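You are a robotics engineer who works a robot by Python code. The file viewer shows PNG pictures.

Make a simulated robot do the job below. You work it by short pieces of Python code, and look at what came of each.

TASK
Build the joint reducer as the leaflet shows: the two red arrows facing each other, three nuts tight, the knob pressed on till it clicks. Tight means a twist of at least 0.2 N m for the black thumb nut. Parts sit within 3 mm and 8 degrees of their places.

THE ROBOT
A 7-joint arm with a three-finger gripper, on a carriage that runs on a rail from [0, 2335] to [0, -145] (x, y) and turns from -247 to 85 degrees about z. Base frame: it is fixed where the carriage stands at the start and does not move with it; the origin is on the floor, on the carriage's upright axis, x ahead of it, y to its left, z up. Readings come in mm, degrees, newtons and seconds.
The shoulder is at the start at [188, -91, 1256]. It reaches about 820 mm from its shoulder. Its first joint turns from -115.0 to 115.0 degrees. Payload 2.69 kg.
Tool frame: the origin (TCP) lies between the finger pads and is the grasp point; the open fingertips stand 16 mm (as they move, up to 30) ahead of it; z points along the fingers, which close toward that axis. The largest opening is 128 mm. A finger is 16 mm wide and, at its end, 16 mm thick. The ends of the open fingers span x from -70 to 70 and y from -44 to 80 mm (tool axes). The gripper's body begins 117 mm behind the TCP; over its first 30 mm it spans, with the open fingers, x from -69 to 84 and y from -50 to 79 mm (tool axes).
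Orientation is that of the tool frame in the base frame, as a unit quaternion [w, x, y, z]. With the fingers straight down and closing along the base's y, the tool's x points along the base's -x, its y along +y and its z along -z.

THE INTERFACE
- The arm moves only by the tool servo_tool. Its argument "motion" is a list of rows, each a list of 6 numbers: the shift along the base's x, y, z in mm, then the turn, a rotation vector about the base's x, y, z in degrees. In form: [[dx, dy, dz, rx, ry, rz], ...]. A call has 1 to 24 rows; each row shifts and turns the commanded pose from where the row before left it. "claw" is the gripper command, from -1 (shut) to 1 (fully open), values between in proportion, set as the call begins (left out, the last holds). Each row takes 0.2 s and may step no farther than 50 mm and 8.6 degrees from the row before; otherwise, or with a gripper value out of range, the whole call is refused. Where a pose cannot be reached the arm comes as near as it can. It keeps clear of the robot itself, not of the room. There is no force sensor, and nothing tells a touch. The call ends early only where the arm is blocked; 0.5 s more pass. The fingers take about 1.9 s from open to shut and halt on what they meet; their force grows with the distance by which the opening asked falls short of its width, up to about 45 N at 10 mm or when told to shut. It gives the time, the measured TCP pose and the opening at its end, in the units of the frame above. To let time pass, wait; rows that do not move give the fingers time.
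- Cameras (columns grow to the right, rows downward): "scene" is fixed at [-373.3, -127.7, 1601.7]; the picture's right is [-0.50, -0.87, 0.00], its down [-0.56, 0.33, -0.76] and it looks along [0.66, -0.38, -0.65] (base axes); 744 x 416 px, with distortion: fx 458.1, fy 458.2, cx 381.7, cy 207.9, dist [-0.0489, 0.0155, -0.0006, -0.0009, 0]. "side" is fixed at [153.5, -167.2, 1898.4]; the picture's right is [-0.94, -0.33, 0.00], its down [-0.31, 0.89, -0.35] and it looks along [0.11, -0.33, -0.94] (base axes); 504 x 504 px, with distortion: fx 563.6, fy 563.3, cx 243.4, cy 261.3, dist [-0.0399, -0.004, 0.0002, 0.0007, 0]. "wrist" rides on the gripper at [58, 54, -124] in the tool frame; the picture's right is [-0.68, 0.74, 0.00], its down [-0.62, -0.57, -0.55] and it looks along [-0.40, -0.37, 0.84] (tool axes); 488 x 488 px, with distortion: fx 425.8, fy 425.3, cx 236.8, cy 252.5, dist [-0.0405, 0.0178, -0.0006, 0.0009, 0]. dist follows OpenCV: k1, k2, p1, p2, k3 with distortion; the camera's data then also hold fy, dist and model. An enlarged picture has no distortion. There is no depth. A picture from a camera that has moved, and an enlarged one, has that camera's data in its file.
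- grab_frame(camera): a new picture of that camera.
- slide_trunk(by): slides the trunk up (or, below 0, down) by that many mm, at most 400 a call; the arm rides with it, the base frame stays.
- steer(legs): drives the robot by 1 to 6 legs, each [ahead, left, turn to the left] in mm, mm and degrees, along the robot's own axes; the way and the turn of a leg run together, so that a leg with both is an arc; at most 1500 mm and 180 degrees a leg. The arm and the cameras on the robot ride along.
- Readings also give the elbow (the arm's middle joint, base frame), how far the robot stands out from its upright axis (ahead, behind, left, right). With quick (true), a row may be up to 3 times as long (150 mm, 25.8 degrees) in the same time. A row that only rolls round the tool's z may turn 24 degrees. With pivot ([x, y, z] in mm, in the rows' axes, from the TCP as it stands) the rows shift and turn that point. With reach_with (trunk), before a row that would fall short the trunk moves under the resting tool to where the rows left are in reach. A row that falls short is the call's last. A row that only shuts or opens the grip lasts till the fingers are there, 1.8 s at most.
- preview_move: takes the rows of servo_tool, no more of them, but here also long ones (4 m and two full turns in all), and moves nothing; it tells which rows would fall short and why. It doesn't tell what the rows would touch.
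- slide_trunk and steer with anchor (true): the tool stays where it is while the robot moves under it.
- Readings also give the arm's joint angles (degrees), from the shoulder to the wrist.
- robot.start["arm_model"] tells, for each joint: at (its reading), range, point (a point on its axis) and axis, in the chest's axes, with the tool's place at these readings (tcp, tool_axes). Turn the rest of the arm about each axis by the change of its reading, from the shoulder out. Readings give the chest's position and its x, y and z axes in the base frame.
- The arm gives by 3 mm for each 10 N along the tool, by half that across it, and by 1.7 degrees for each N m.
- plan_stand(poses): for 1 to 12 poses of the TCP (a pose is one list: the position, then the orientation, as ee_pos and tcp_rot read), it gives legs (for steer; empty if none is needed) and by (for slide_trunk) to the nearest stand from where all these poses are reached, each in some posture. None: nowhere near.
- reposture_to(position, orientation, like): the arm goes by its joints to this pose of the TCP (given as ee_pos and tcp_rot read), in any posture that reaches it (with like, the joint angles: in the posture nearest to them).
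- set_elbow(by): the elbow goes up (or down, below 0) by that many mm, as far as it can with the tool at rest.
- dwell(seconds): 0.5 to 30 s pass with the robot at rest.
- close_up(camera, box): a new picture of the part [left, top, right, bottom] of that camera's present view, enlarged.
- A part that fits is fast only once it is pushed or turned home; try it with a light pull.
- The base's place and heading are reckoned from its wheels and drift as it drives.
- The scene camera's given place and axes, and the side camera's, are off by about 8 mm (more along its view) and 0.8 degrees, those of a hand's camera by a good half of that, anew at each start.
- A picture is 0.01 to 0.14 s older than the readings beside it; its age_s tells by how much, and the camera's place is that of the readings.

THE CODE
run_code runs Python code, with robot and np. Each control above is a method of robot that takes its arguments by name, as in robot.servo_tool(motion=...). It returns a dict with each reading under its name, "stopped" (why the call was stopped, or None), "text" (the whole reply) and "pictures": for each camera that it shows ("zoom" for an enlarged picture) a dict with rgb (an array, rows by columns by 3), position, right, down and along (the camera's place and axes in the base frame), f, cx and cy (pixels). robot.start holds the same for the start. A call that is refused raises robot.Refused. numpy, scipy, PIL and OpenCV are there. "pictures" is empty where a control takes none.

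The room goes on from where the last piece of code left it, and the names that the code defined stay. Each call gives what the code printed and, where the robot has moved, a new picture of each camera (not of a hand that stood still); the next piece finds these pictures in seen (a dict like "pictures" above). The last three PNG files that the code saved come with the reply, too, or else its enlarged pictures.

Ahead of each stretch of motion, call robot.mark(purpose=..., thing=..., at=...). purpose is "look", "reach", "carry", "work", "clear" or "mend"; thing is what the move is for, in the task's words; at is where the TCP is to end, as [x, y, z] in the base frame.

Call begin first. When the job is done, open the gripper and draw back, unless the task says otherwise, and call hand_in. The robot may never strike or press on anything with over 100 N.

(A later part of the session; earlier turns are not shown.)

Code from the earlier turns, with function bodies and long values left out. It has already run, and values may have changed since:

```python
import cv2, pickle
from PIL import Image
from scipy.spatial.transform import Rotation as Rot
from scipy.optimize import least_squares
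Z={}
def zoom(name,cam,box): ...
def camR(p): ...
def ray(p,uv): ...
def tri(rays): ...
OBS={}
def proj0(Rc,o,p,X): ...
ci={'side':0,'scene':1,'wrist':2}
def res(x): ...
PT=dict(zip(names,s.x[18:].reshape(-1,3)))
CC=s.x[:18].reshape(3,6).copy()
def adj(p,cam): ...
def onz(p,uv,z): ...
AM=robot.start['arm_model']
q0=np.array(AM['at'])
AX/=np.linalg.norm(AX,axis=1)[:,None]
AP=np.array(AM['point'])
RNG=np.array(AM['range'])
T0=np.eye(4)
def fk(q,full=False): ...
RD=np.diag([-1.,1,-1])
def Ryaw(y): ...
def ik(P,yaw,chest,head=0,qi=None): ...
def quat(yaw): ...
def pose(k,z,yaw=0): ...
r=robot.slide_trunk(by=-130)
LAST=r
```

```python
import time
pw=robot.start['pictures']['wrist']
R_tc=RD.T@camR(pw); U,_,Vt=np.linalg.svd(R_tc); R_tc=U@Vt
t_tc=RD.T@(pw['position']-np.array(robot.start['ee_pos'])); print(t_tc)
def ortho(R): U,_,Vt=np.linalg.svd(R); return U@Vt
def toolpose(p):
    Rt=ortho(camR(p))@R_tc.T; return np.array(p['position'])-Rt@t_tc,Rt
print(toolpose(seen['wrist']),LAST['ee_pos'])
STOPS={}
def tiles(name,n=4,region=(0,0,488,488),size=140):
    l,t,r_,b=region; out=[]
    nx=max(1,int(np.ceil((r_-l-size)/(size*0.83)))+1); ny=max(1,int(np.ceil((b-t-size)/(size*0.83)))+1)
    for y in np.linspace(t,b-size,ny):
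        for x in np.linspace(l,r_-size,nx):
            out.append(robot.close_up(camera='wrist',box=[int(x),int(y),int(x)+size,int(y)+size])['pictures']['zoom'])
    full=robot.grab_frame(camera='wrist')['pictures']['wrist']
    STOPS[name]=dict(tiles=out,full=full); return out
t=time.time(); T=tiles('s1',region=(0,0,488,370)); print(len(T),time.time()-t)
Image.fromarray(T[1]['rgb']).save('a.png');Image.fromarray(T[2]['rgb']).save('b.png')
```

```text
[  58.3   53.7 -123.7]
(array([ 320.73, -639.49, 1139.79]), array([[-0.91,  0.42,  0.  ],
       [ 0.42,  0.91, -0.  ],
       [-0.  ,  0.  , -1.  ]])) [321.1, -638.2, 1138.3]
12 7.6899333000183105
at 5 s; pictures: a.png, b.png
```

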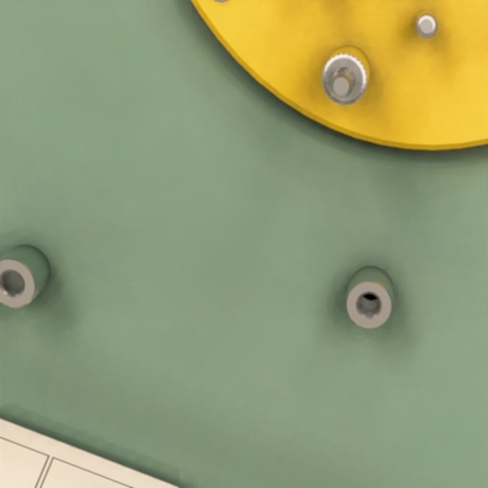

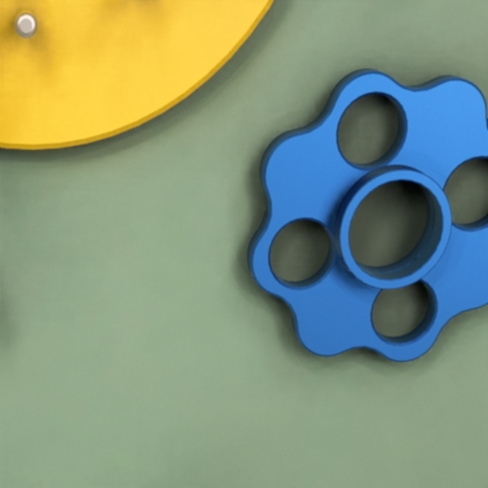

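```python
g=robot.grab_frame(camera='wrist'); print(g.keys()); print(g['text'])
print(toolpose(g['pictures']['wrist'])[0],toolpose(T[0])[0],toolpose(seen['wrist'])[0])
def fkbase(r):
    T=fk(np.array(r['joint angles'])); Rc=np.array(r['chest axes']).T
    return np.array(r['chest position'])+Rc@T[:3,3]
print(fkbase(LAST),fkbase(robot.start))
pv=robot.preview_move(motion=[[0,100,-100,0,0,0]]); print({k:v for k,v in pv.items() if k!='pictures'})
```

```text
dict_keys(['stopped', 'text', 'taken', 'pictures'])
taken
[ 320.73 -639.49 1139.79] [ 320.73 -639.49 1139.79] [ 320.73 -639.49 1139.79]
[ 321.34 -638.16 1139.02] [ 499.92 -314.36 1266.99]
{'stopped': None, 'text': 'every row is in reach', 'every row is in reach': ''}
at 5 s; pictures: scene, wrist, side
```

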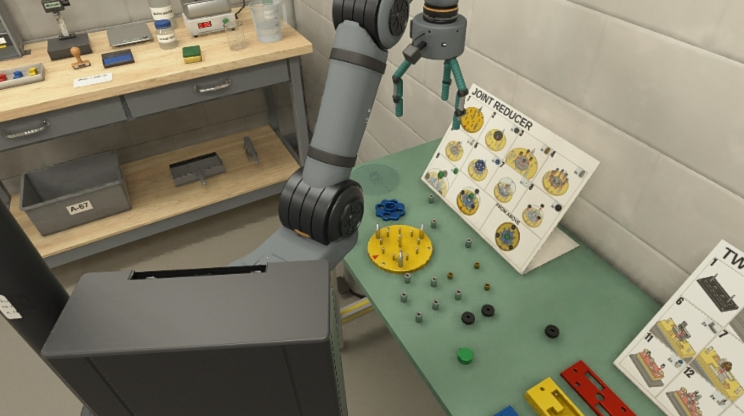

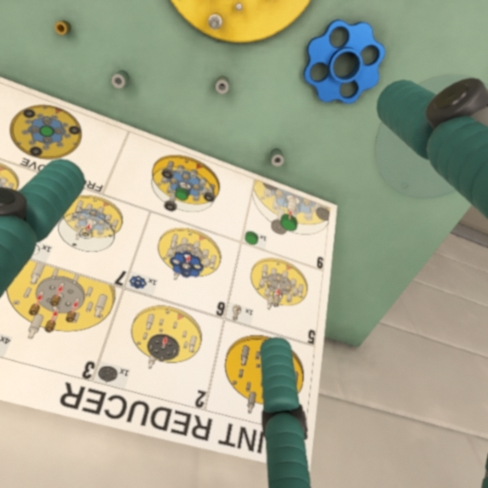

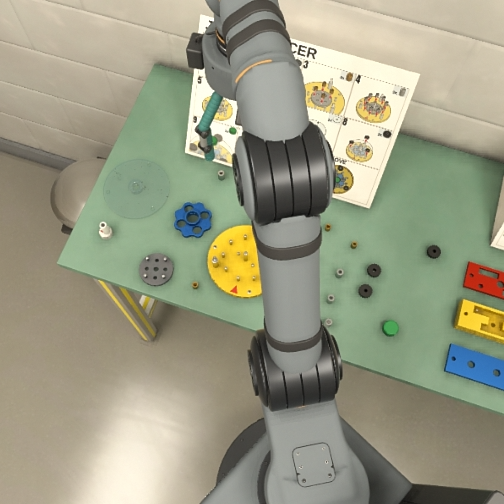

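```python
CMD=np.array([321.0,-638.5,1138.6,-24.9])
LOG=[]
def claw(w): return float(np.clip(w/64.-1,-1,1))
def path_rows(wps,v=36.,w=8.2,blend=30.,minrows=2):
    P=[CMD.copy()]+[np.array(a,float) for a in wps]
    L=lambda d: max(np.linalg.norm(d[:3]),abs(d[3])*v/w)
    pts=[P[0]]
    for i in range(1,len(P)-1):
        a,b,c=P[i-1],P[i],P[i+1]; la,lc=L(b-a),L(c-b)
        if la<1e-6 or lc<1e-6: pts.append(b); continue
        bl=blend[i-1] if hasattr(blend,'__len__') else blend
        A=b+(a-b)*min(bl/la,.5); Cc=b+(c-b)*min(bl/lc,.5)
        for t in np.linspace(0,1,12): pts.append((1-t)**2*A+2*t*(1-t)*b+t*t*Cc)
    pts.append(P[-1]); pts=np.array(pts)
    sl=np.r_[0,np.cumsum([L(d) for d in np.diff(pts,axis=0)])]; S=sl[-1]
    n=minrows
    while True:
        k=np.arange(n)+.5; sp=np.minimum(1,np.minimum(k/2.0,(n-k)/2.5)); sp=sp/sp.sum()*S
        if sp.max()<=v+1e-9: break
        n+=1
    ss=np.r_[0,np.cumsum(sp)]; Q=np.stack([np.interp(ss,sl,pts[:,j]) for j in range(4)],1); D=np.diff(Q,axis=0)
    return [[float(d[0]),float(d[1]),float(d[2]),0.,0.,float(d[3])] for d in D]
def run_rows(rows,width=None,show=True):
    global CMD,LAST
    for i in range(0,len(rows),24):
        rr=rows[i:i+24]; kw={} if width is None else dict(claw=claw(width))
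        r=robot.servo_tool(motion=rr,**kw); LAST=r; a=np.array(rr).sum(0); CMD=CMD+a[[0,1,2,5]]
        w_,x,y,z=r['tcp_rot']; Rm=Rot.from_quat([x,y,z,w_]).as_matrix(); e=Rot.from_matrix(Rm@Ryaw(CMD[3]).T).as_rotvec(degrees=True)
        LOG.append((CMD.copy(),r['ee_pos'],r['tcp_rot'],r['gripper_width'],r['joint angles']))
        if show: print('t',r['time'],'cmd',CMD,'err',np.array(r['ee_pos'])-CMD[:3],e,'w',r['gripper_width'],'q',np.round(r['joint angles']),'stop',r['stopped'])
        if r['stopped'] or 'short' in r['text']: print(r['text']); raise RuntimeError('stopped')
    return r
def go(wps,width=None,check=True,**kw):
    rows=path_rows(wps,**kw)
    if check:
        pv=robot.preview_move(motion=rows[:24])['text']
        if 'every row is in reach' not in pv: print(pv); raise RuntimeError('preview')
    return run_rows(rows,width)
def campose(c):
    Rt=Ryaw(c[3]); return np.array(c[:3])+Rt@t_tc,Rt@R_tc
def wproj(c,X):
    o,Rc=campose(c); return proj0(Rc,o,dict(f=425.8,cx=236.8,cy=252.5),X)
for c in ([340,-505,1020,-47],[400,-470,930,-62],[455,-470,860,-70.5]):
    print(c,{k:tuple(wproj(c,PT[k]).round()) for k in ('C','scA','scB','scC','kc','blue','b0','r5','E')})
robot.mark(purpose='reach',thing='grey carrier disc of the joint reducer',at=[455,-470,815])
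go([[340,-505,1020,-47]],width=100)
```

```text
[340, -505, 1020, -47] {'C': (np.float64(166.0), np.float64(164.0)), 'scA': (np.float64(255.0), np.float64(154.0)), 'scB': (np.float64(133.0), np.float64(208.0)), 'scC': (np.float64(127.0), np.float64(66.0)), 'kc': (np.float64(390.0), np.float64(45.0)), 'blue': (np.float64(326.0), np.float64(204.0)), 'b0': (np.float64(273.0), np.float64(35.0)), 'r5': (np.float64(45.0), np.float64(105.0)), 'E': (np.float64(571.0), np.float64(118.0))}
[400, -470, 930, -62] {'C': (np.float64(102.0), np.float64(301.0)), 'scA': (np.float64(207.0), np.float64(255.0)), 'scB': (np.float64(98.0), np.float64(333.0)), 'scC': (np.float64(37.0), np.float64(204.0)), 'kc': (np.float64(325.0), np.float64(103.0)), 'blue': (np.float64(306.0), np.float64(288.0)), 'b0': (np.float64(181.0), np.float64(131.0)), 'r5': (np.float64(-32.0), np.float64(263.0)), 'E': (np.float64(590.0), np.float64(138.0))}
[455, -470, 860, -70.5] {'C': (np.float64(21.0), np.float64(425.0)), 'scA': (np.float64(143.0), np.float64(349.0)), 'scB': (np.float64(49.0), np.float64(436.0)), 'scC': (np.float64(-62.0), np.float64(320.0)), 'kc': (np.float64(237.0), np.float64(170.0)), 'blue': (np.float64(266.0), np.float64(372.0)), 'b0': (np.float64(73.0), np.float64(225.0)), 'r5': (np.float64(-117.0), np.float64(389.0)), 'E': (np.float64(584.0), np.float64(181.0))}
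t 6.8 cmd [ 340. -505. 1020.  -47.] err [0.8 0.1 1.4] [ 0.    0.   -0.03] w 100.1 q [ 20.   8.  10. 120. -15.  58. -21.] stop None
at 7 s; pictures: scene, wrist, side
```

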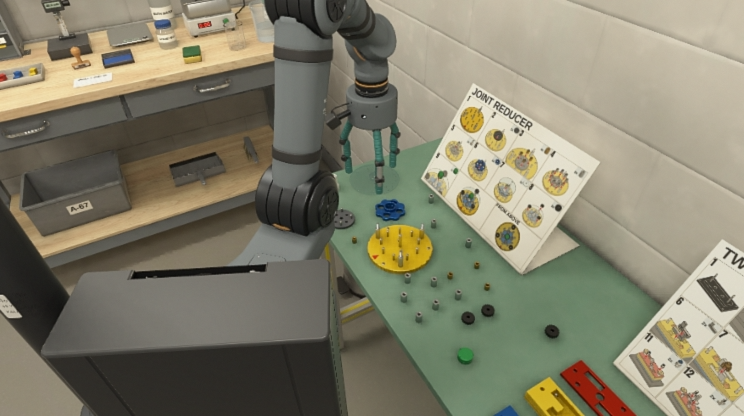

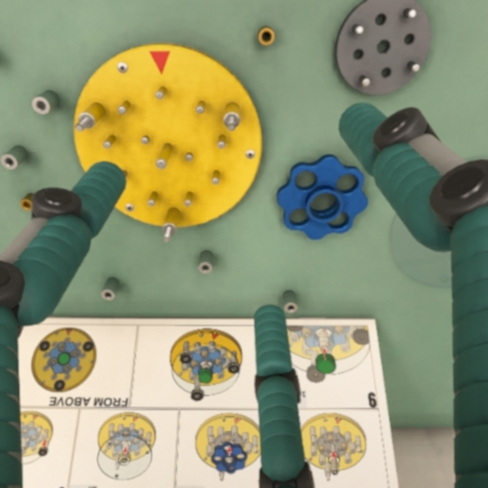

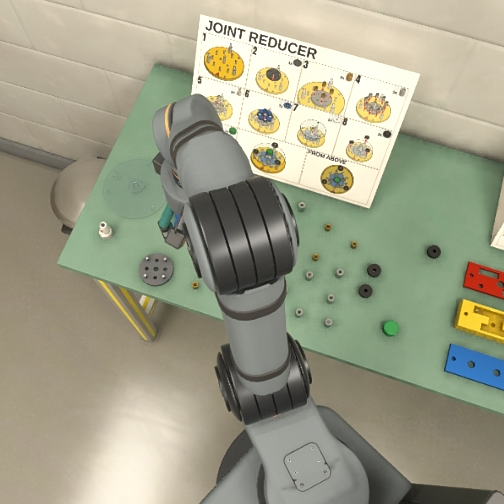

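```python
FM=425.8*5; MS=2600; MC=np.array([1250.,1330.])
def mosaic(ts):
    M=np.zeros((MS,MS,3),np.uint8); Wt=np.zeros((MS,MS),np.float32)
    for p in ts:
        s_=FM/p['f']; A=np.array([[s_,0,MC[0]-s_*p['cx']],[0,s_,MC[1]-s_*p['cy']]])
        h,w=p['rgb'].shape[:2]; yy,xx=np.mgrid[:h,:w]; wt=np.minimum(np.minimum(xx,w-1-xx),np.minimum(yy,h-1-yy)).astype(np.float32)/s_**2+1e-3
        I=cv2.warpAffine(np.ascontiguousarray(p['rgb']),A,(MS,MS),flags=cv2.INTER_CUBIC); W=cv2.warpAffine(wt,A,(MS,MS))
        m=W>Wt; M[m]=I[m]; Wt[m]=W[m]
    p=ts[0]; return dict(rgb=M,position=p['position'],right=p['right'],down=p['down'],along=p['along'],f=FM,cx=MC[0],cy=MC[1],cam='wrist')
def snap(name,regions,size=100):
    ts=[]
    for rg in regions: ts+=tiles(name,region=rg,size=min(size,rg[2]-rg[0],rg[3]-rg[1]))
    m=mosaic(ts); m['cmd']=CMD.copy(); m['ee']=np.array(LAST['ee_pos']); m['w']=LAST['gripper_width']; m['q']=LAST['joint angles']; m['rot']=LAST['tcp_rot']; Z[name]=m; STOPS.pop(name,None); return m
m=mosaic(STOPS['s1']['tiles']); m['cmd']=np.array([321.0,-638.5,1138.6,-24.9]); m['ee']=np.array([321.1,-638.2,1138.3]); m['w']=128.3; Z['s1']=m
t=time.time(); m=snap('s2',[(0,0,440,350)]); print(time.time()-t)
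def crop(name,box,fn='a.png',scale=1):
    l,t,r,b=box; I=Z[name]['rgb'][t:b,l:r]
    if scale!=1: I=cv2.resize(I,None,fx=scale,fy=scale,interpolation=cv2.INTER_AREA if scale<1 else cv2.INTER_CUBIC)
    Image.fromarray(I).save(fn)
crop('s2',(400,250,1400,1300),'a.png'); crop('s2',(1300,50,2300,1300),'b.png')
```

```text
24.9023916721344
at 7 s; pictures: a.png, b.png
```

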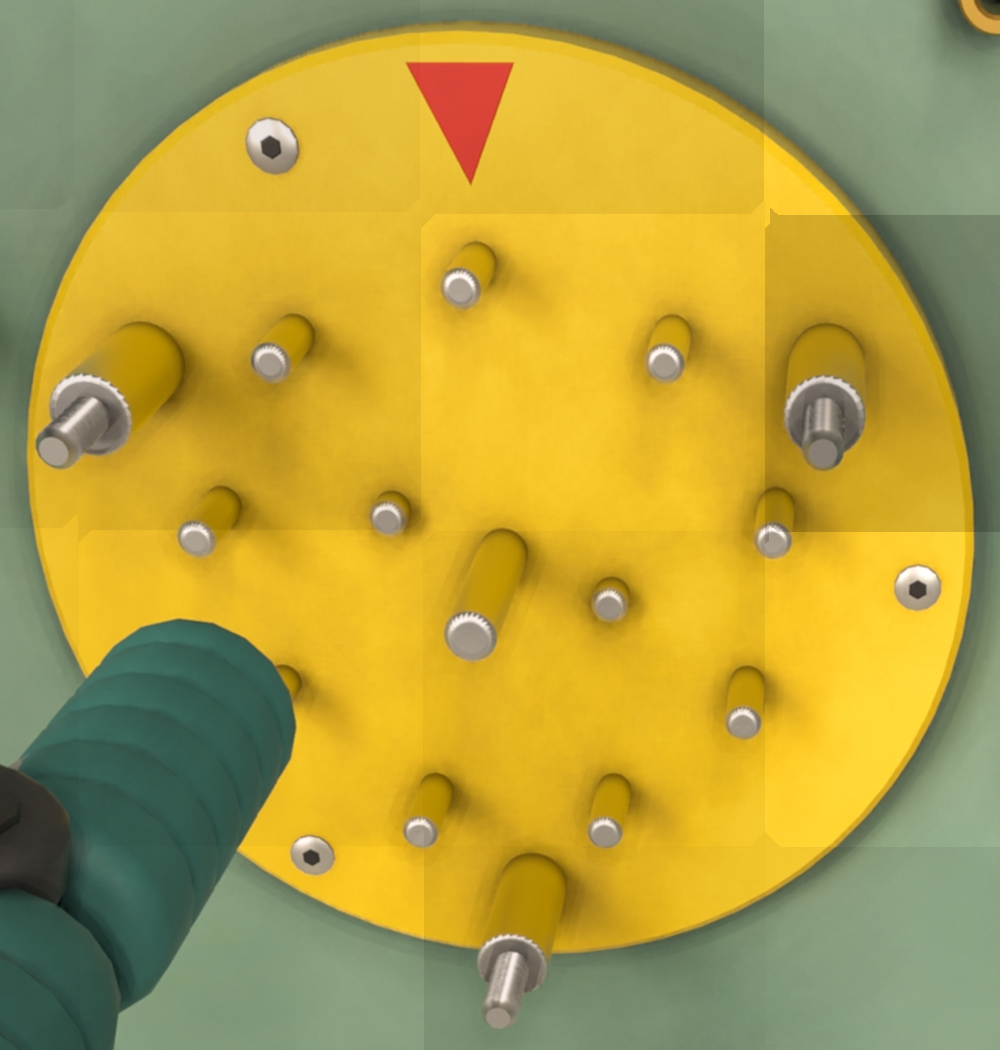

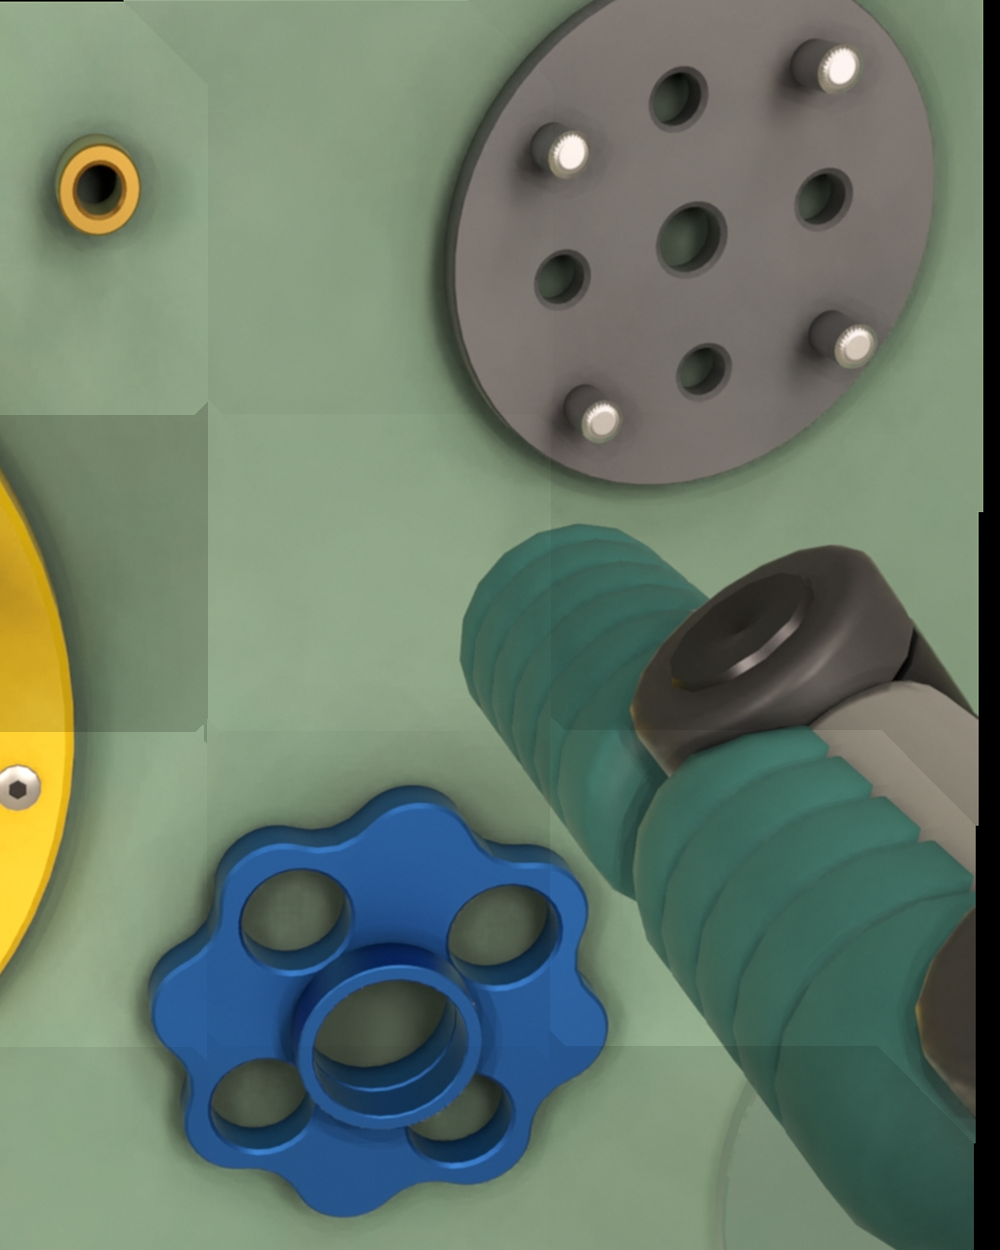

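```python
def addobs(name,off,d,scale=1):
    OBS.setdefault(name,{}).update({k:(off[0]+(v[0]+.5)/scale-.5,off[1]+(v[1]+.5)/scale-.5) for k,v in d.items()})
addobs('s2',(400,250),dict(scC=(271.5,147),scA=(917.5,589.5),scB=(311.5,857.5),P0=(460.5,289),P1=(269.5,363),P2=(196,539),P4=(421,833),P5=(604.5,833),P6=(743,724),P7=(773,541),P8=(665,364.5),C=(470,638),g1=(387.5,519),g0=(610,606),S2=(54,451),S0=(822.5,453),S1=(498,1018),at=(471,185),a1=(514,63),a2=(406,62.5)))
addobs('s2',(1300,50),dict(kc=(692,238),kh2=(678.5,97.5),kh3=(824,198),kh0=(704,370.5),kh1=(562,278.5),kp2=(570,153),kp3=(841,67.5),kp0=(855,345.5),kp1=(600,422),b0=(99.5,189),blue=(390,1047)))
zoom('c_f2','scene',[310,140,434,209])
go([[420,-470,905,-63]],width=82)
m=snap('s3',[(0,0,440,420)])
crop('s3',(0,0,2400,2300),'a.png',0.5)
```

```text
t 8.6 cmd [ 420. -470.  905.  -63.] err [ 0.2  0.5 -0.1] [ 0.32  0.08 -0.18] w 82.0 q [  7.  11.  32. 120.  -8.  32.  11.] stop None
at 9 s; pictures: scene, wrist, side, a.png
```

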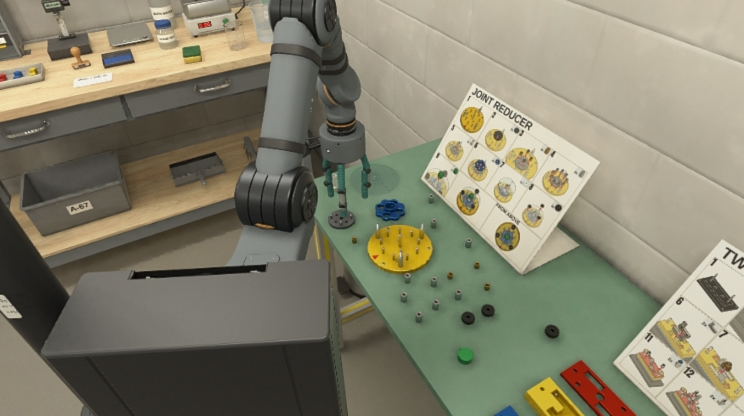

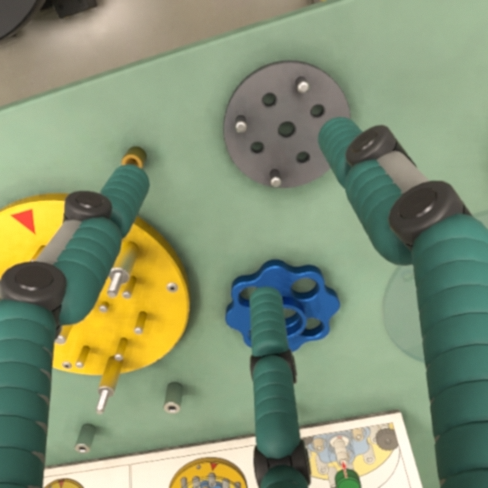

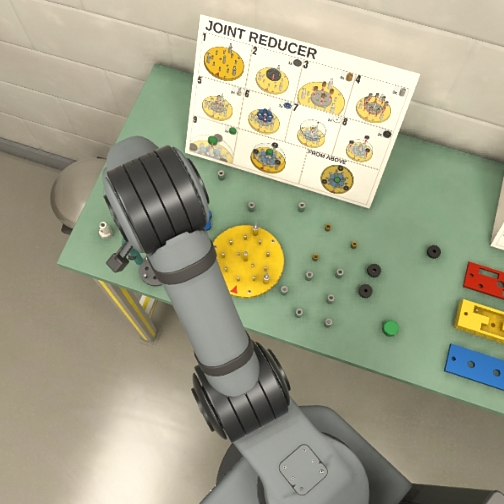

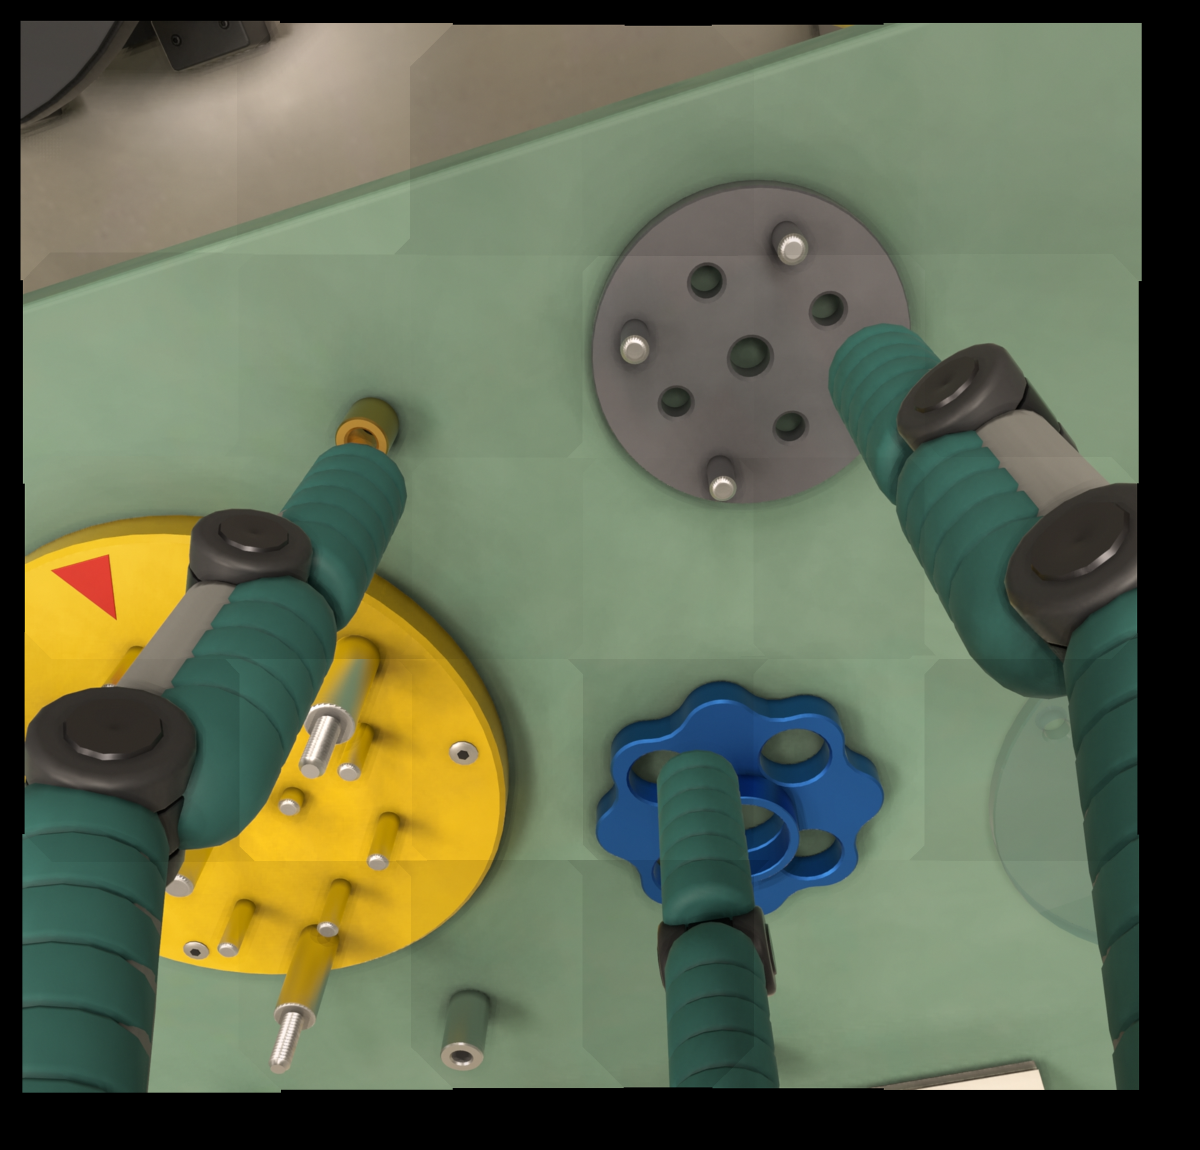

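```python
crop('s3',(50,1050,1050,2200),'a.png'); crop('s3',(1100,300,1950,1100),'b.png'); crop('s1',(200,50,2100,950),'c.png')
```

```text
at 9 s; pictures: a.png, b.png, c.png
```

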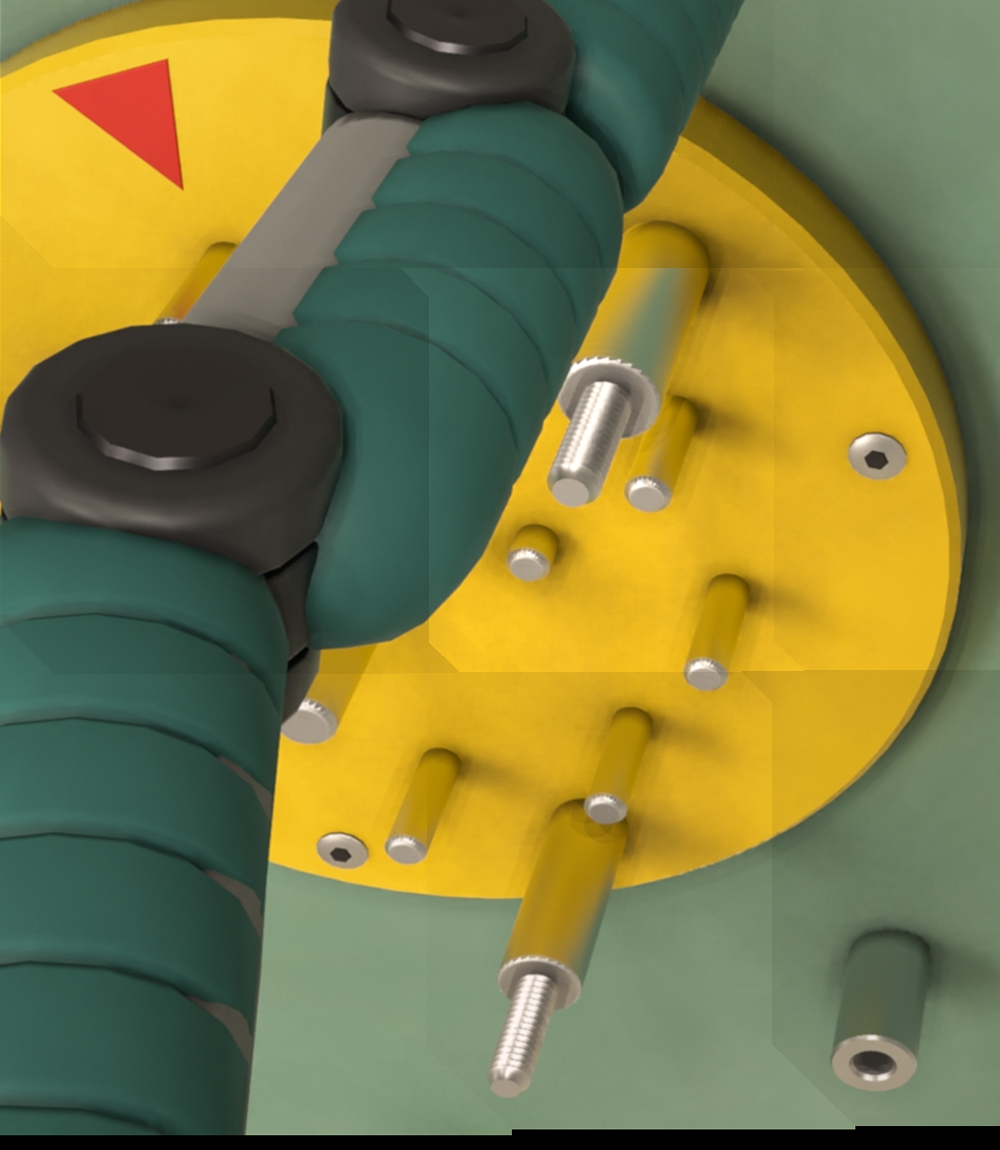

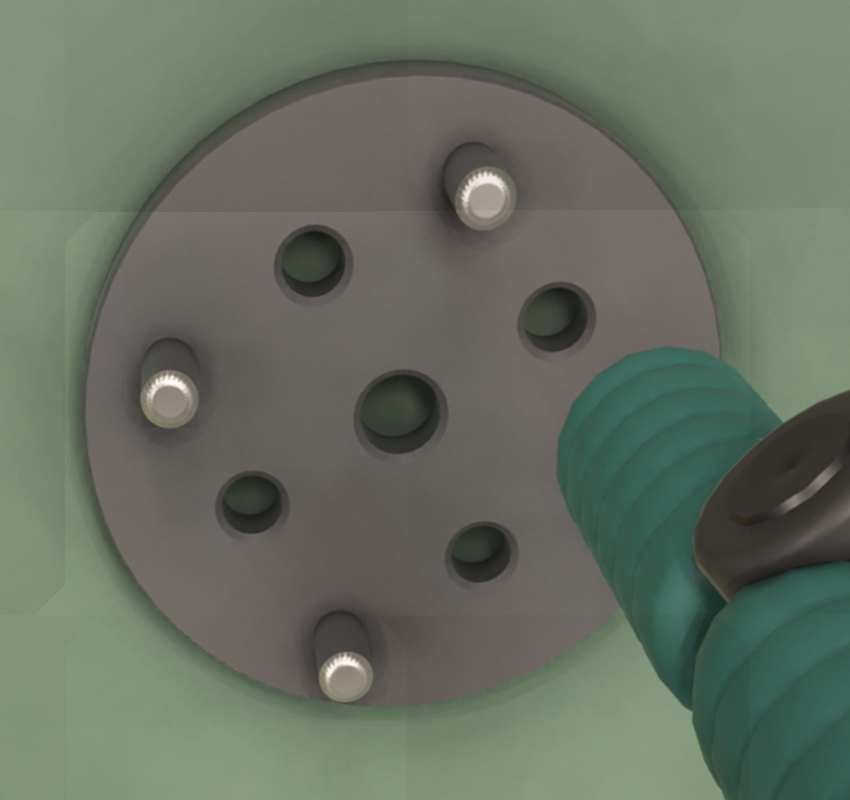

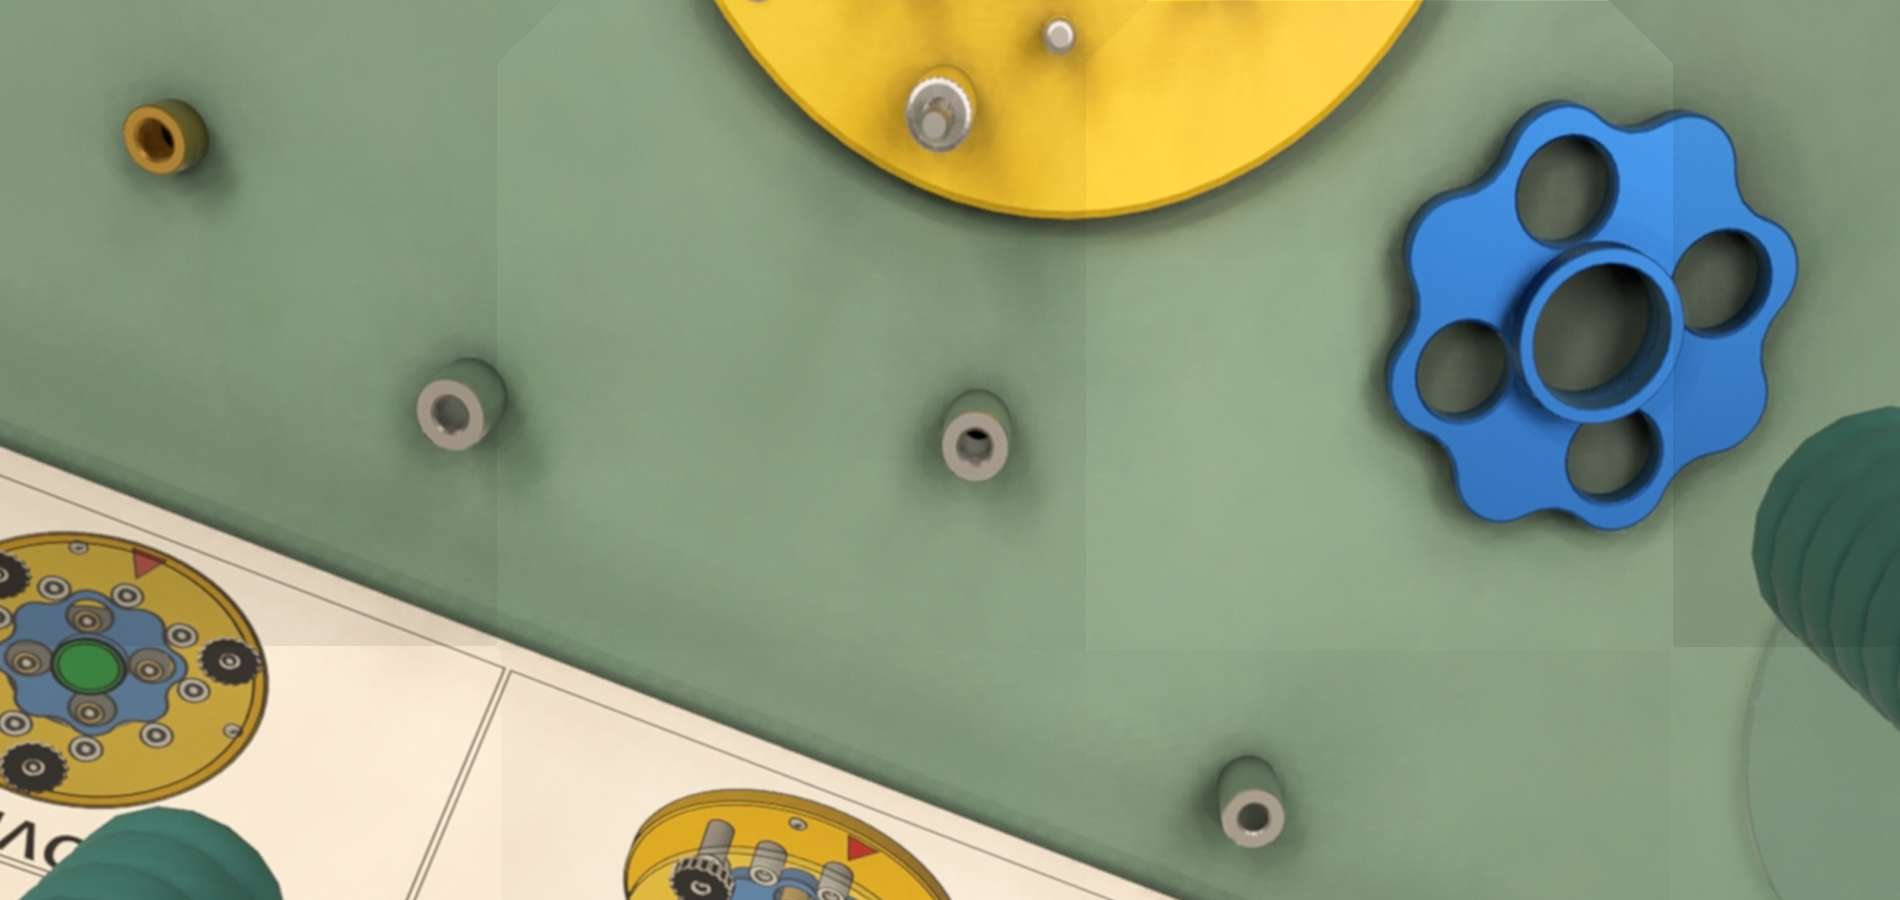

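```python
addobs('s3',(50,1050),dict(a2=(52,90.5),a1=(168,59),at=(183,190),scA=(876,459.5),scB=(341,855),S0=(571,491),S1=(506,1087.5),P7=(647,496),P6=(705,677),P5=(604.5,811),P4=(405.5,852),g0=(528,566.5),C=(308,726),r1=(874,1062.5)))
addobs('s3',(1100,300),dict(kc=(401,411.5),kh2=(313.5,264.5),kh3=(556.5,319.5),kh0=(481,554),kh1=(252.5,505.5),kp2=(169.5,400.5),kp3=(486,200.5),kp1=(346,679)))
addobs('s1',(200,50),dict(b2=(154,139.5),r2=(450,414.5),r1=(975,446),r0=(1253,818),S1=(934,124),P5=(1059.5,36),blue=(1602,336)))
FA=np.radians([90,210,330])
def fsdf(P,c,zt,rad,rc):
    a=np.hypot(P[...,0]-c[0],P[...,1]-c[1])-(rad-rc); b=P[...,2]-(zt-rc)
    return np.minimum(np.maximum(a,b),0)+np.hypot(np.maximum(a,0),np.maximum(b,0))-rc
def raydist(o,D,c,zt,rad,rc):
    # closest approach of rays to a rounded cylinder
    t0=((np.array(c)-o[:2])*D[:,:2]).sum(1)/(D[:,:2]**2).sum(1); t1=(zt-o[2])/D[:,2]
    lo=np.minimum(t0,t1)-25; hi=np.minimum(t0,t1+25)+25
    for _ in range(45):
        m1=lo+(hi-lo)*.382; m2=lo+(hi-lo)*.618
        f1=fsdf(o+D*m1[:,None],c,zt,rad,rc); f2=fsdf(o+D*m2[:,None],c,zt,rad,rc); k=f1<f2
        hi=np.where(k,m2,hi); lo=np.where(k,lo,m1)
    P=o+D*lo[:,None]; return fsdf(P,c,zt,rad,rc),P[:,2]
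def fcontour(m):
    I=cv2.GaussianBlur(m['rgb'],(0,0),1.0).astype(float); R_,G,B=I[...,0],I[...,1],I[...,2]
    mask=((R_<0.66*G)&(B<1.0*G)&(B>0.65*G)&(G>25)).astype(np.uint8)
    mask=cv2.morphologyEx(mask,cv2.MORPH_OPEN,np.ones((5,5),np.uint8)); mask=cv2.morphologyEx(mask,cv2.MORPH_CLOSE,np.ones((7,7),np.uint8))
    cs,_=cv2.findContours(mask,cv2.RETR_EXTERNAL,cv2.CHAIN_APPROX_NONE)
    return np.concatenate([c[:,0] for c in cs if len(c)>300])[::3].astype(float)
def dirs(m,uv):
    D=np.c_[(uv[:,0]-m['cx'])/m['f'],(uv[:,1]-m['cy'])/m['f'],np.ones(len(uv))]; return D/np.linalg.norm(D,axis=1)[:,None]
def fit_fingers(ns,x0,tz,tol,fixcam=False):
    sel=[]
    def cam(x): return t_tc+np.r_[x[0],x[1],0],Rot.from_rotvec(np.radians(x[2:5])).as_matrix()@R_tc
    o,Rc=cam(x0)
    for j,n in enumerate(ns):
        m=Z[n]; uv=m.setdefault('fc',fcontour(m)); D=dirs(m,uv)
        for a in FA:
            rho=m['w']/2+8; d,zc=raydist(o,D@Rc.T,(rho*np.cos(a),rho*np.sin(a)),tz[j],x0[5],x0[6])
            k=(abs(d)<tol)&(zc>tz[j]-20); sel.append((j,a,D[k],uv[k]))
    N=len(ns)
    def f(x):
        o,Rc=cam(x); out=[]
        for j,a,D,_ in sel:
            if len(D)==0: continue
            rho=Z[ns[j]]['w']/2+8+x[7+N+j]; out.append(raydist(o,D@Rc.T,(rho*np.cos(a),rho*np.sin(a)),x[7+j],x[5],x[6])[0]/0.15)
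        return np.concatenate(out+[x[7+N:]/(0.2 if fixcam else 0.01)]+([(x[:7]-x0[:7])*1e3] if fixcam else []))
    s=least_squares(f,np.r_[x0,tz,np.zeros(N)],loss='soft_l1'); print([len(q[2]) for q in sel],'rms',np.std(s.fun)*.15); return s.x,sel
FN=['s1','s2','s3']; x=np.array([0,0,0,0,0,8,3.]); tz=np.array([16,23,26.])
for tol in (5,2,.6):
    xx,sel=fit_fingers(FN,x,tz,tol); x=xx[:7]; tz=xx[7:10]; print(xx)
I=Z['s3']['rgb'].copy()
for j,a,D,uv in sel:
    if j==2:
        for u,v in uv: cv2.circle(I,(int(u),int(v)),2,(255,0,0),-1)
Image.fromarray(I[550:1900,500:2000]).save('a.png')
```

```text
[292, 168, 71, 218, 209, 93, 155, 193, 123] rms 1.3022101142085278
[   7.96    0.74   -0.45   -0.56    0.14    7.18 -345.71   26.22   34.47   37.65    0.01   -0.11   -0.11]
[304, 153, 194, 229, 160, 173, 161, 161, 169] rms 0.4268132396230771
[   7.63    0.52   -0.53   -0.38    0.12    7.28 -345.72   26.66   34.98   38.09    0.01   -0.     -0.05]
[212, 142, 189, 186, 160, 169, 155, 160, 162] rms 0.22227006006523525
[    7.29     1.43    -0.27    -0.27     0.2      7.36 -1051.8     26.51    34.82    37.98    -0.       0.       0.  ]
at 9 s; pictures: a.png
```

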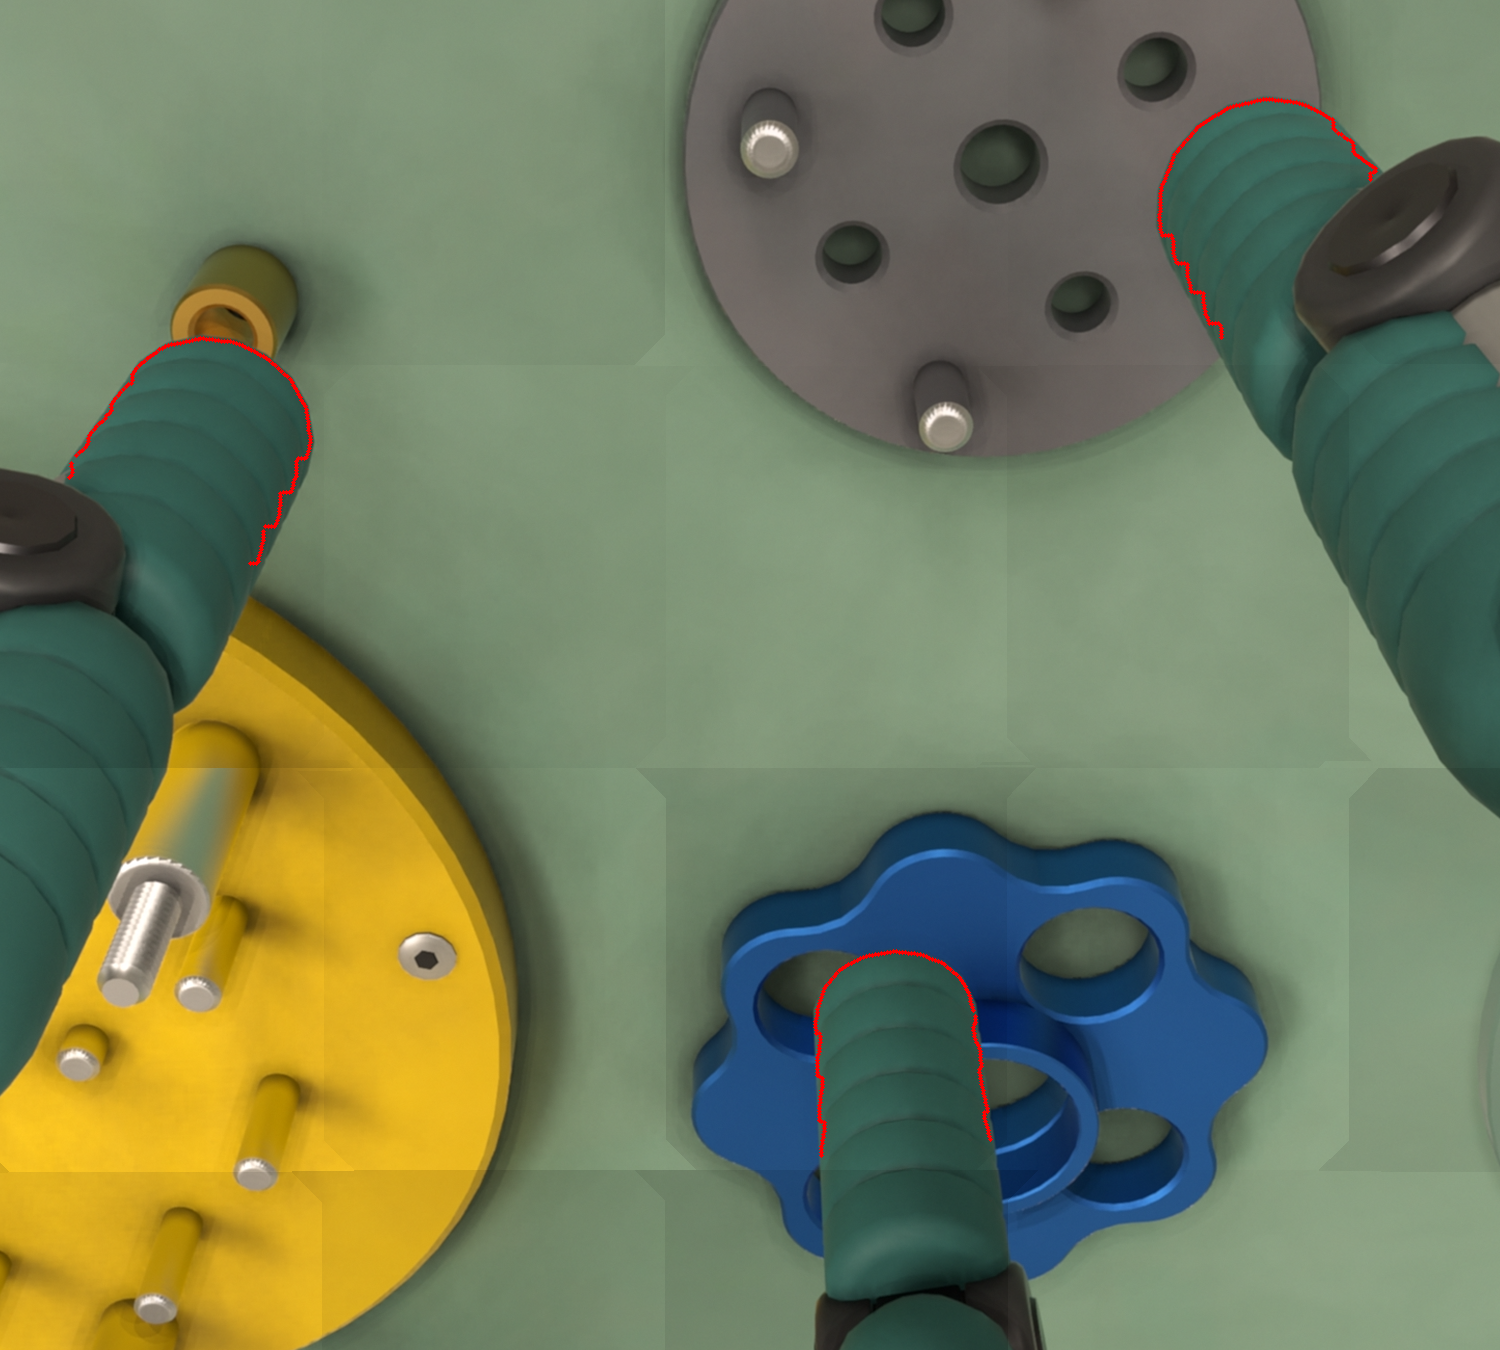

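```python
for n in ('w_base','w_car'): OBS.pop(n,None)
def qR(q): w_,x,y,z=q; return Rot.from_quat([x,y,z,w_]).as_matrix()
def nominal(m):
    # best guess of the tool pose for a stop: mean of the command and the readings
    P,Rt=toolpose(m); c=m['cmd']; return (P+m['ee']+1.0*(c[:3]+COFF))/3,Rt
COFF=np.zeros(3)
HE=np.zeros(6); SD={}
EXTRA=[]
def ba(verbose=True,hesig=(3,3,3,.3,.3,.3)):
    global HE,CC
    cnt={}
    for n in OBS:
        for k in OBS[n]: cnt[k]=cnt.get(k,0)+1
    names=sorted(k for k in cnt if cnt[k]>1 or k in PT); idx={k:i for i,k in enumerate(names)}
    ws=[n for n in OBS if Z[n]['cam']=='wrist']; nom={n:nominal(Z[n]) for n in ws}
    for k in names:
        if k not in PT: PT[k]=tri([ray(Z[n],OBS[n][k]) for n in OBS if k in OBS[n]])[0]
    X0=np.array([PT[k] for k in names]); nw=len(ws)
    ob={n:([idx[k] for k in OBS[n] if k in idx],np.array([OBS[n][k] for k in OBS[n] if k in idx],float)) for n in OBS}
    def cam(x,n):
        p=Z[n]
        if p['cam']=='wrist':
            d=x[18+6*ws.index(n):][:6]; P,Rt=nom[n]; Rt=Rot.from_rotvec(np.radians(d[3:])).as_matrix()@Rt
            return P+d[:3]+Rt@(t_tc+x[12:15]),Rt@Rot.from_rotvec(np.radians(x[15:18])).as_matrix()@R_tc
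        cc=x[6*ci[p['cam']]:][:6]; return p['position']+cc[:3],Rot.from_rotvec(np.radians(cc[3:])).as_matrix()@camR(p)
    def res(x):
        X=x[18+6*nw:].reshape(-1,3); out=[]
        for n in OBS:
            o,Rc=cam(x,n); out.append(((proj0(Rc,o,Z[n],X[ob[n][0]])-ob[n][1])/0.7).ravel())
        out+=[x[:12]/np.array([5,5,5,.5,.5,.5]*2),x[12:18]/np.array(hesig),(x[18:18+6*nw].reshape(-1,6)/[.4,.4,.4,.06,.06,.06]).ravel(),((X-X0)/50).ravel()]
        for grp in [['P%d'%i for i in range(9)],['scA','scB','scC'],['S0','S1','S2'],['g0','g1'],['at','a1','a2'],['kc','kh0','kh1','kh2','kh3'],['kp0','kp1','kp2','kp3'],['r%d'%i for i in range(9)],['b%d'%i for i in range(4)]]+EXTRA:
            z=np.array([X[idx[k],2] for k in grp if k in idx and cnt[k]>0])
            if len(z)>1: out.append((z-z.mean())/0.03)
        return np.concatenate(out)
    x0=np.r_[CC[:2].ravel(),HE,np.concatenate([SD.get(n,np.zeros(6)) for n in ws]),X0.ravel()]
    s=least_squares(res,x0,loss='soft_l1',f_scale=2.); x=s.x
    cov=np.linalg.inv(s.jac.T@s.jac); sd=np.sqrt(np.diag(cov))
    CC[:2]=x[:12].reshape(2,6); HE=x[12:18].copy()
    for i,n in enumerate(ws): SD[n]=x[18+6*i:][:6].copy()
    for k,X in zip(names,x[18+6*nw:].reshape(-1,3)): PT[k]=X.copy()
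    for n in OBS:
        o,Rc=cam(x,n); Z[n]['o'],Z[n]['R']=o,Rc
        e=np.linalg.norm(proj0(Rc,o,Z[n],x[18+6*nw:].reshape(-1,3)[ob[n][0]])-ob[n][1],axis=1)
        if verbose: print(n,len(e),'rms %.2f'%np.sqrt((e**2).mean()),'max %.1f'%e.max(),names[ob[n][0][e.argmax()]],SD.get(n,''))
    print('cost',s.cost,'HE',HE,'+-',sd[12:18]); return names
names=ba()
print(CC[:2])
for k in names: print(k,PT[k])
```

```text
s_base 21 rms 0.60 max 1.2 S2 
c_base 18 rms 0.56 max 1.3 S0 
s_car 10 rms 0.90 max 2.2 kp3 
c_car 10 rms 0.60 max 1.0 kp2 
s2 31 rms 0.68 max 2.0 C [ 0.52  0.12 -0.44  0.02  0.03 -0.01]
s3 22 rms 0.68 max 1.9 C [-0.08  0.08  0.31 -0.04 -0.06  0.  ]
s1 7 rms 0.28 max 0.6 S1 [-0.33 -0.24  0.16 -0.02  0.03  0.01]
cost 59.109666813139725 HE [ 6.23  1.67 -3.79  0.27 -0.04  0.04] +- [1.56 1.35 3.   0.09 0.12 0.18]
[[  0.35   0.42 -13.58   0.29   0.16   0.12]
 [ -7.3    2.22  -4.8    0.17  -0.14   0.81]]
C [ 280.09 -542.15  841.83]
E [ 573.55 -504.79  839.78]
P0 [ 279.63 -495.75  821.77]
P1 [ 250.02 -506.65  821.78]
P2 [ 234.47 -533.99  821.77]
P3 [ 240.19 -565.22  821.77]
P4 [ 264.44 -585.15  821.77]
P5 [ 295.81 -584.96  821.77]
P6 [ 319.87 -564.62  821.77]
P7 [ 325.17 -533.48  821.77]
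P8 [ 309.34 -506.41  821.77]
S0 [ 333.4  -510.51  850.91]
S1 [ 280.16 -603.93  850.91]
S2 [ 225.94 -511.21  850.92]
a1 [ 287.38 -467.75  804.27]
a2 [ 271.49 -467.79  804.28]
at [ 279.52 -484.63  804.28]
b0 [ 358.94 -458.75  793.68]
b2 [ 138.74 -670.94  793.68]
blue [ 415.22 -591.89  811.33]
g0 [ 297.48 -549.08  809.53]
g1 [ 262.22 -534.66  809.53]
kc [ 446.46 -463.8   799.72]
kh0 [ 451.87 -482.13  799.73]
kh1 [ 428.16 -469.56  799.73]
kh2 [ 440.86 -445.8   799.73]
kh3 [ 464.64 -458.46  799.73]
kp0 [ 469.11 -476.42  812.26]
kp1 [ 433.9  -487.3   812.25]
kp2 [ 423.32 -451.9   812.26]
kp3 [ 458.63 -441.21  812.26]
r0 [ 394.06 -708.29  813.44]
r1 [ 307.88 -658.36  813.44]
r2 [ 208.09 -693.19  813.44]
scA [ 348.61 -547.49  805.08]
scB [ 240.43 -598.69  805.08]
scC [ 250.34 -479.39  805.08]
at 9 s; pictures: none, as the robot has not moved
```

```python
def fcontour(m):
    I=cv2.GaussianBlur(m['rgb'],(0,0),1.0).astype(float); R_,G,B=I[...,0],I[...,1],I[...,2]
    mask=((R_<0.735*G)&(B<1.05*G)&(B>0.6*G)&(G>25)).astype(np.uint8)
    mask=cv2.morphologyEx(mask,cv2.MORPH_OPEN,np.ones((5,5),np.uint8)); mask=cv2.morphologyEx(mask,cv2.MORPH_CLOSE,np.ones((7,7),np.uint8))
    cs,_=cv2.findContours(mask,cv2.RETR_EXTERNAL,cv2.CHAIN_APPROX_NONE)
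    return np.concatenate([c[:,0] for c in cs if len(c)>300])[::3].astype(float)
for n in FN: Z[n].pop('fc',None)
def fsdf(P,c,zt,rad,rc):
    rc=2.5
    a=np.hypot(P[...,0]-c[0],P[...,1]-c[1])-(rad-rc); b=P[...,2]-(zt-rc)
    return np.minimum(np.maximum(a,b),0)+np.hypot(np.maximum(a,0),np.maximum(b,0))-rc
x[6]=2.5
for tol in (2,1,.6):
    xx,sel=fit_fingers(FN,x,tz,tol); x=xx[:7]; tz=xx[7:10]; print(xx)
I=Z['s3']['rgb'].copy()
for j,a,D,uv in sel:
    if j==2:
        for u,v in uv: cv2.circle(I,(int(u),int(v)),1,(255,0,0),-1)
Image.fromarray(I[550:1900,500:2000]).save('a.png')
p=zoom('c_f3','scene',[290,160,414,229]); Image.fromarray(p['rgb']).resize((1488,832),Image.BICUBIC).save('b.png')
Image.fromarray(Z['c_f2']['rgb']).resize((1488,832),Image.BICUBIC).save('c.png')
```

```text
[208, 153, 174, 164, 162, 161, 146, 158, 156] rms 0.26222650536381586
[ 6.65  2.64  0.06 -0.03  0.31  7.65  2.41 28.13 36.49 39.67  0.   -0.01  0.  ]
[194, 143, 167, 155, 153, 155, 139, 150, 150] rms 0.1580057697809241
[ 6.76  2.52  0.03 -0.06  0.3   7.67 64.15 28.12 36.48 39.66  0.   -0.    0.  ]
[188, 141, 168, 153, 154, 155, 137, 150, 150] rms 0.14110065507414377
[  6.75   2.55   0.04  -0.06   0.3    7.67 509.14  28.1   36.46  39.63  -0.    -0.     0.  ]
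at 9 s; pictures: a.png, b.png, c.png
```

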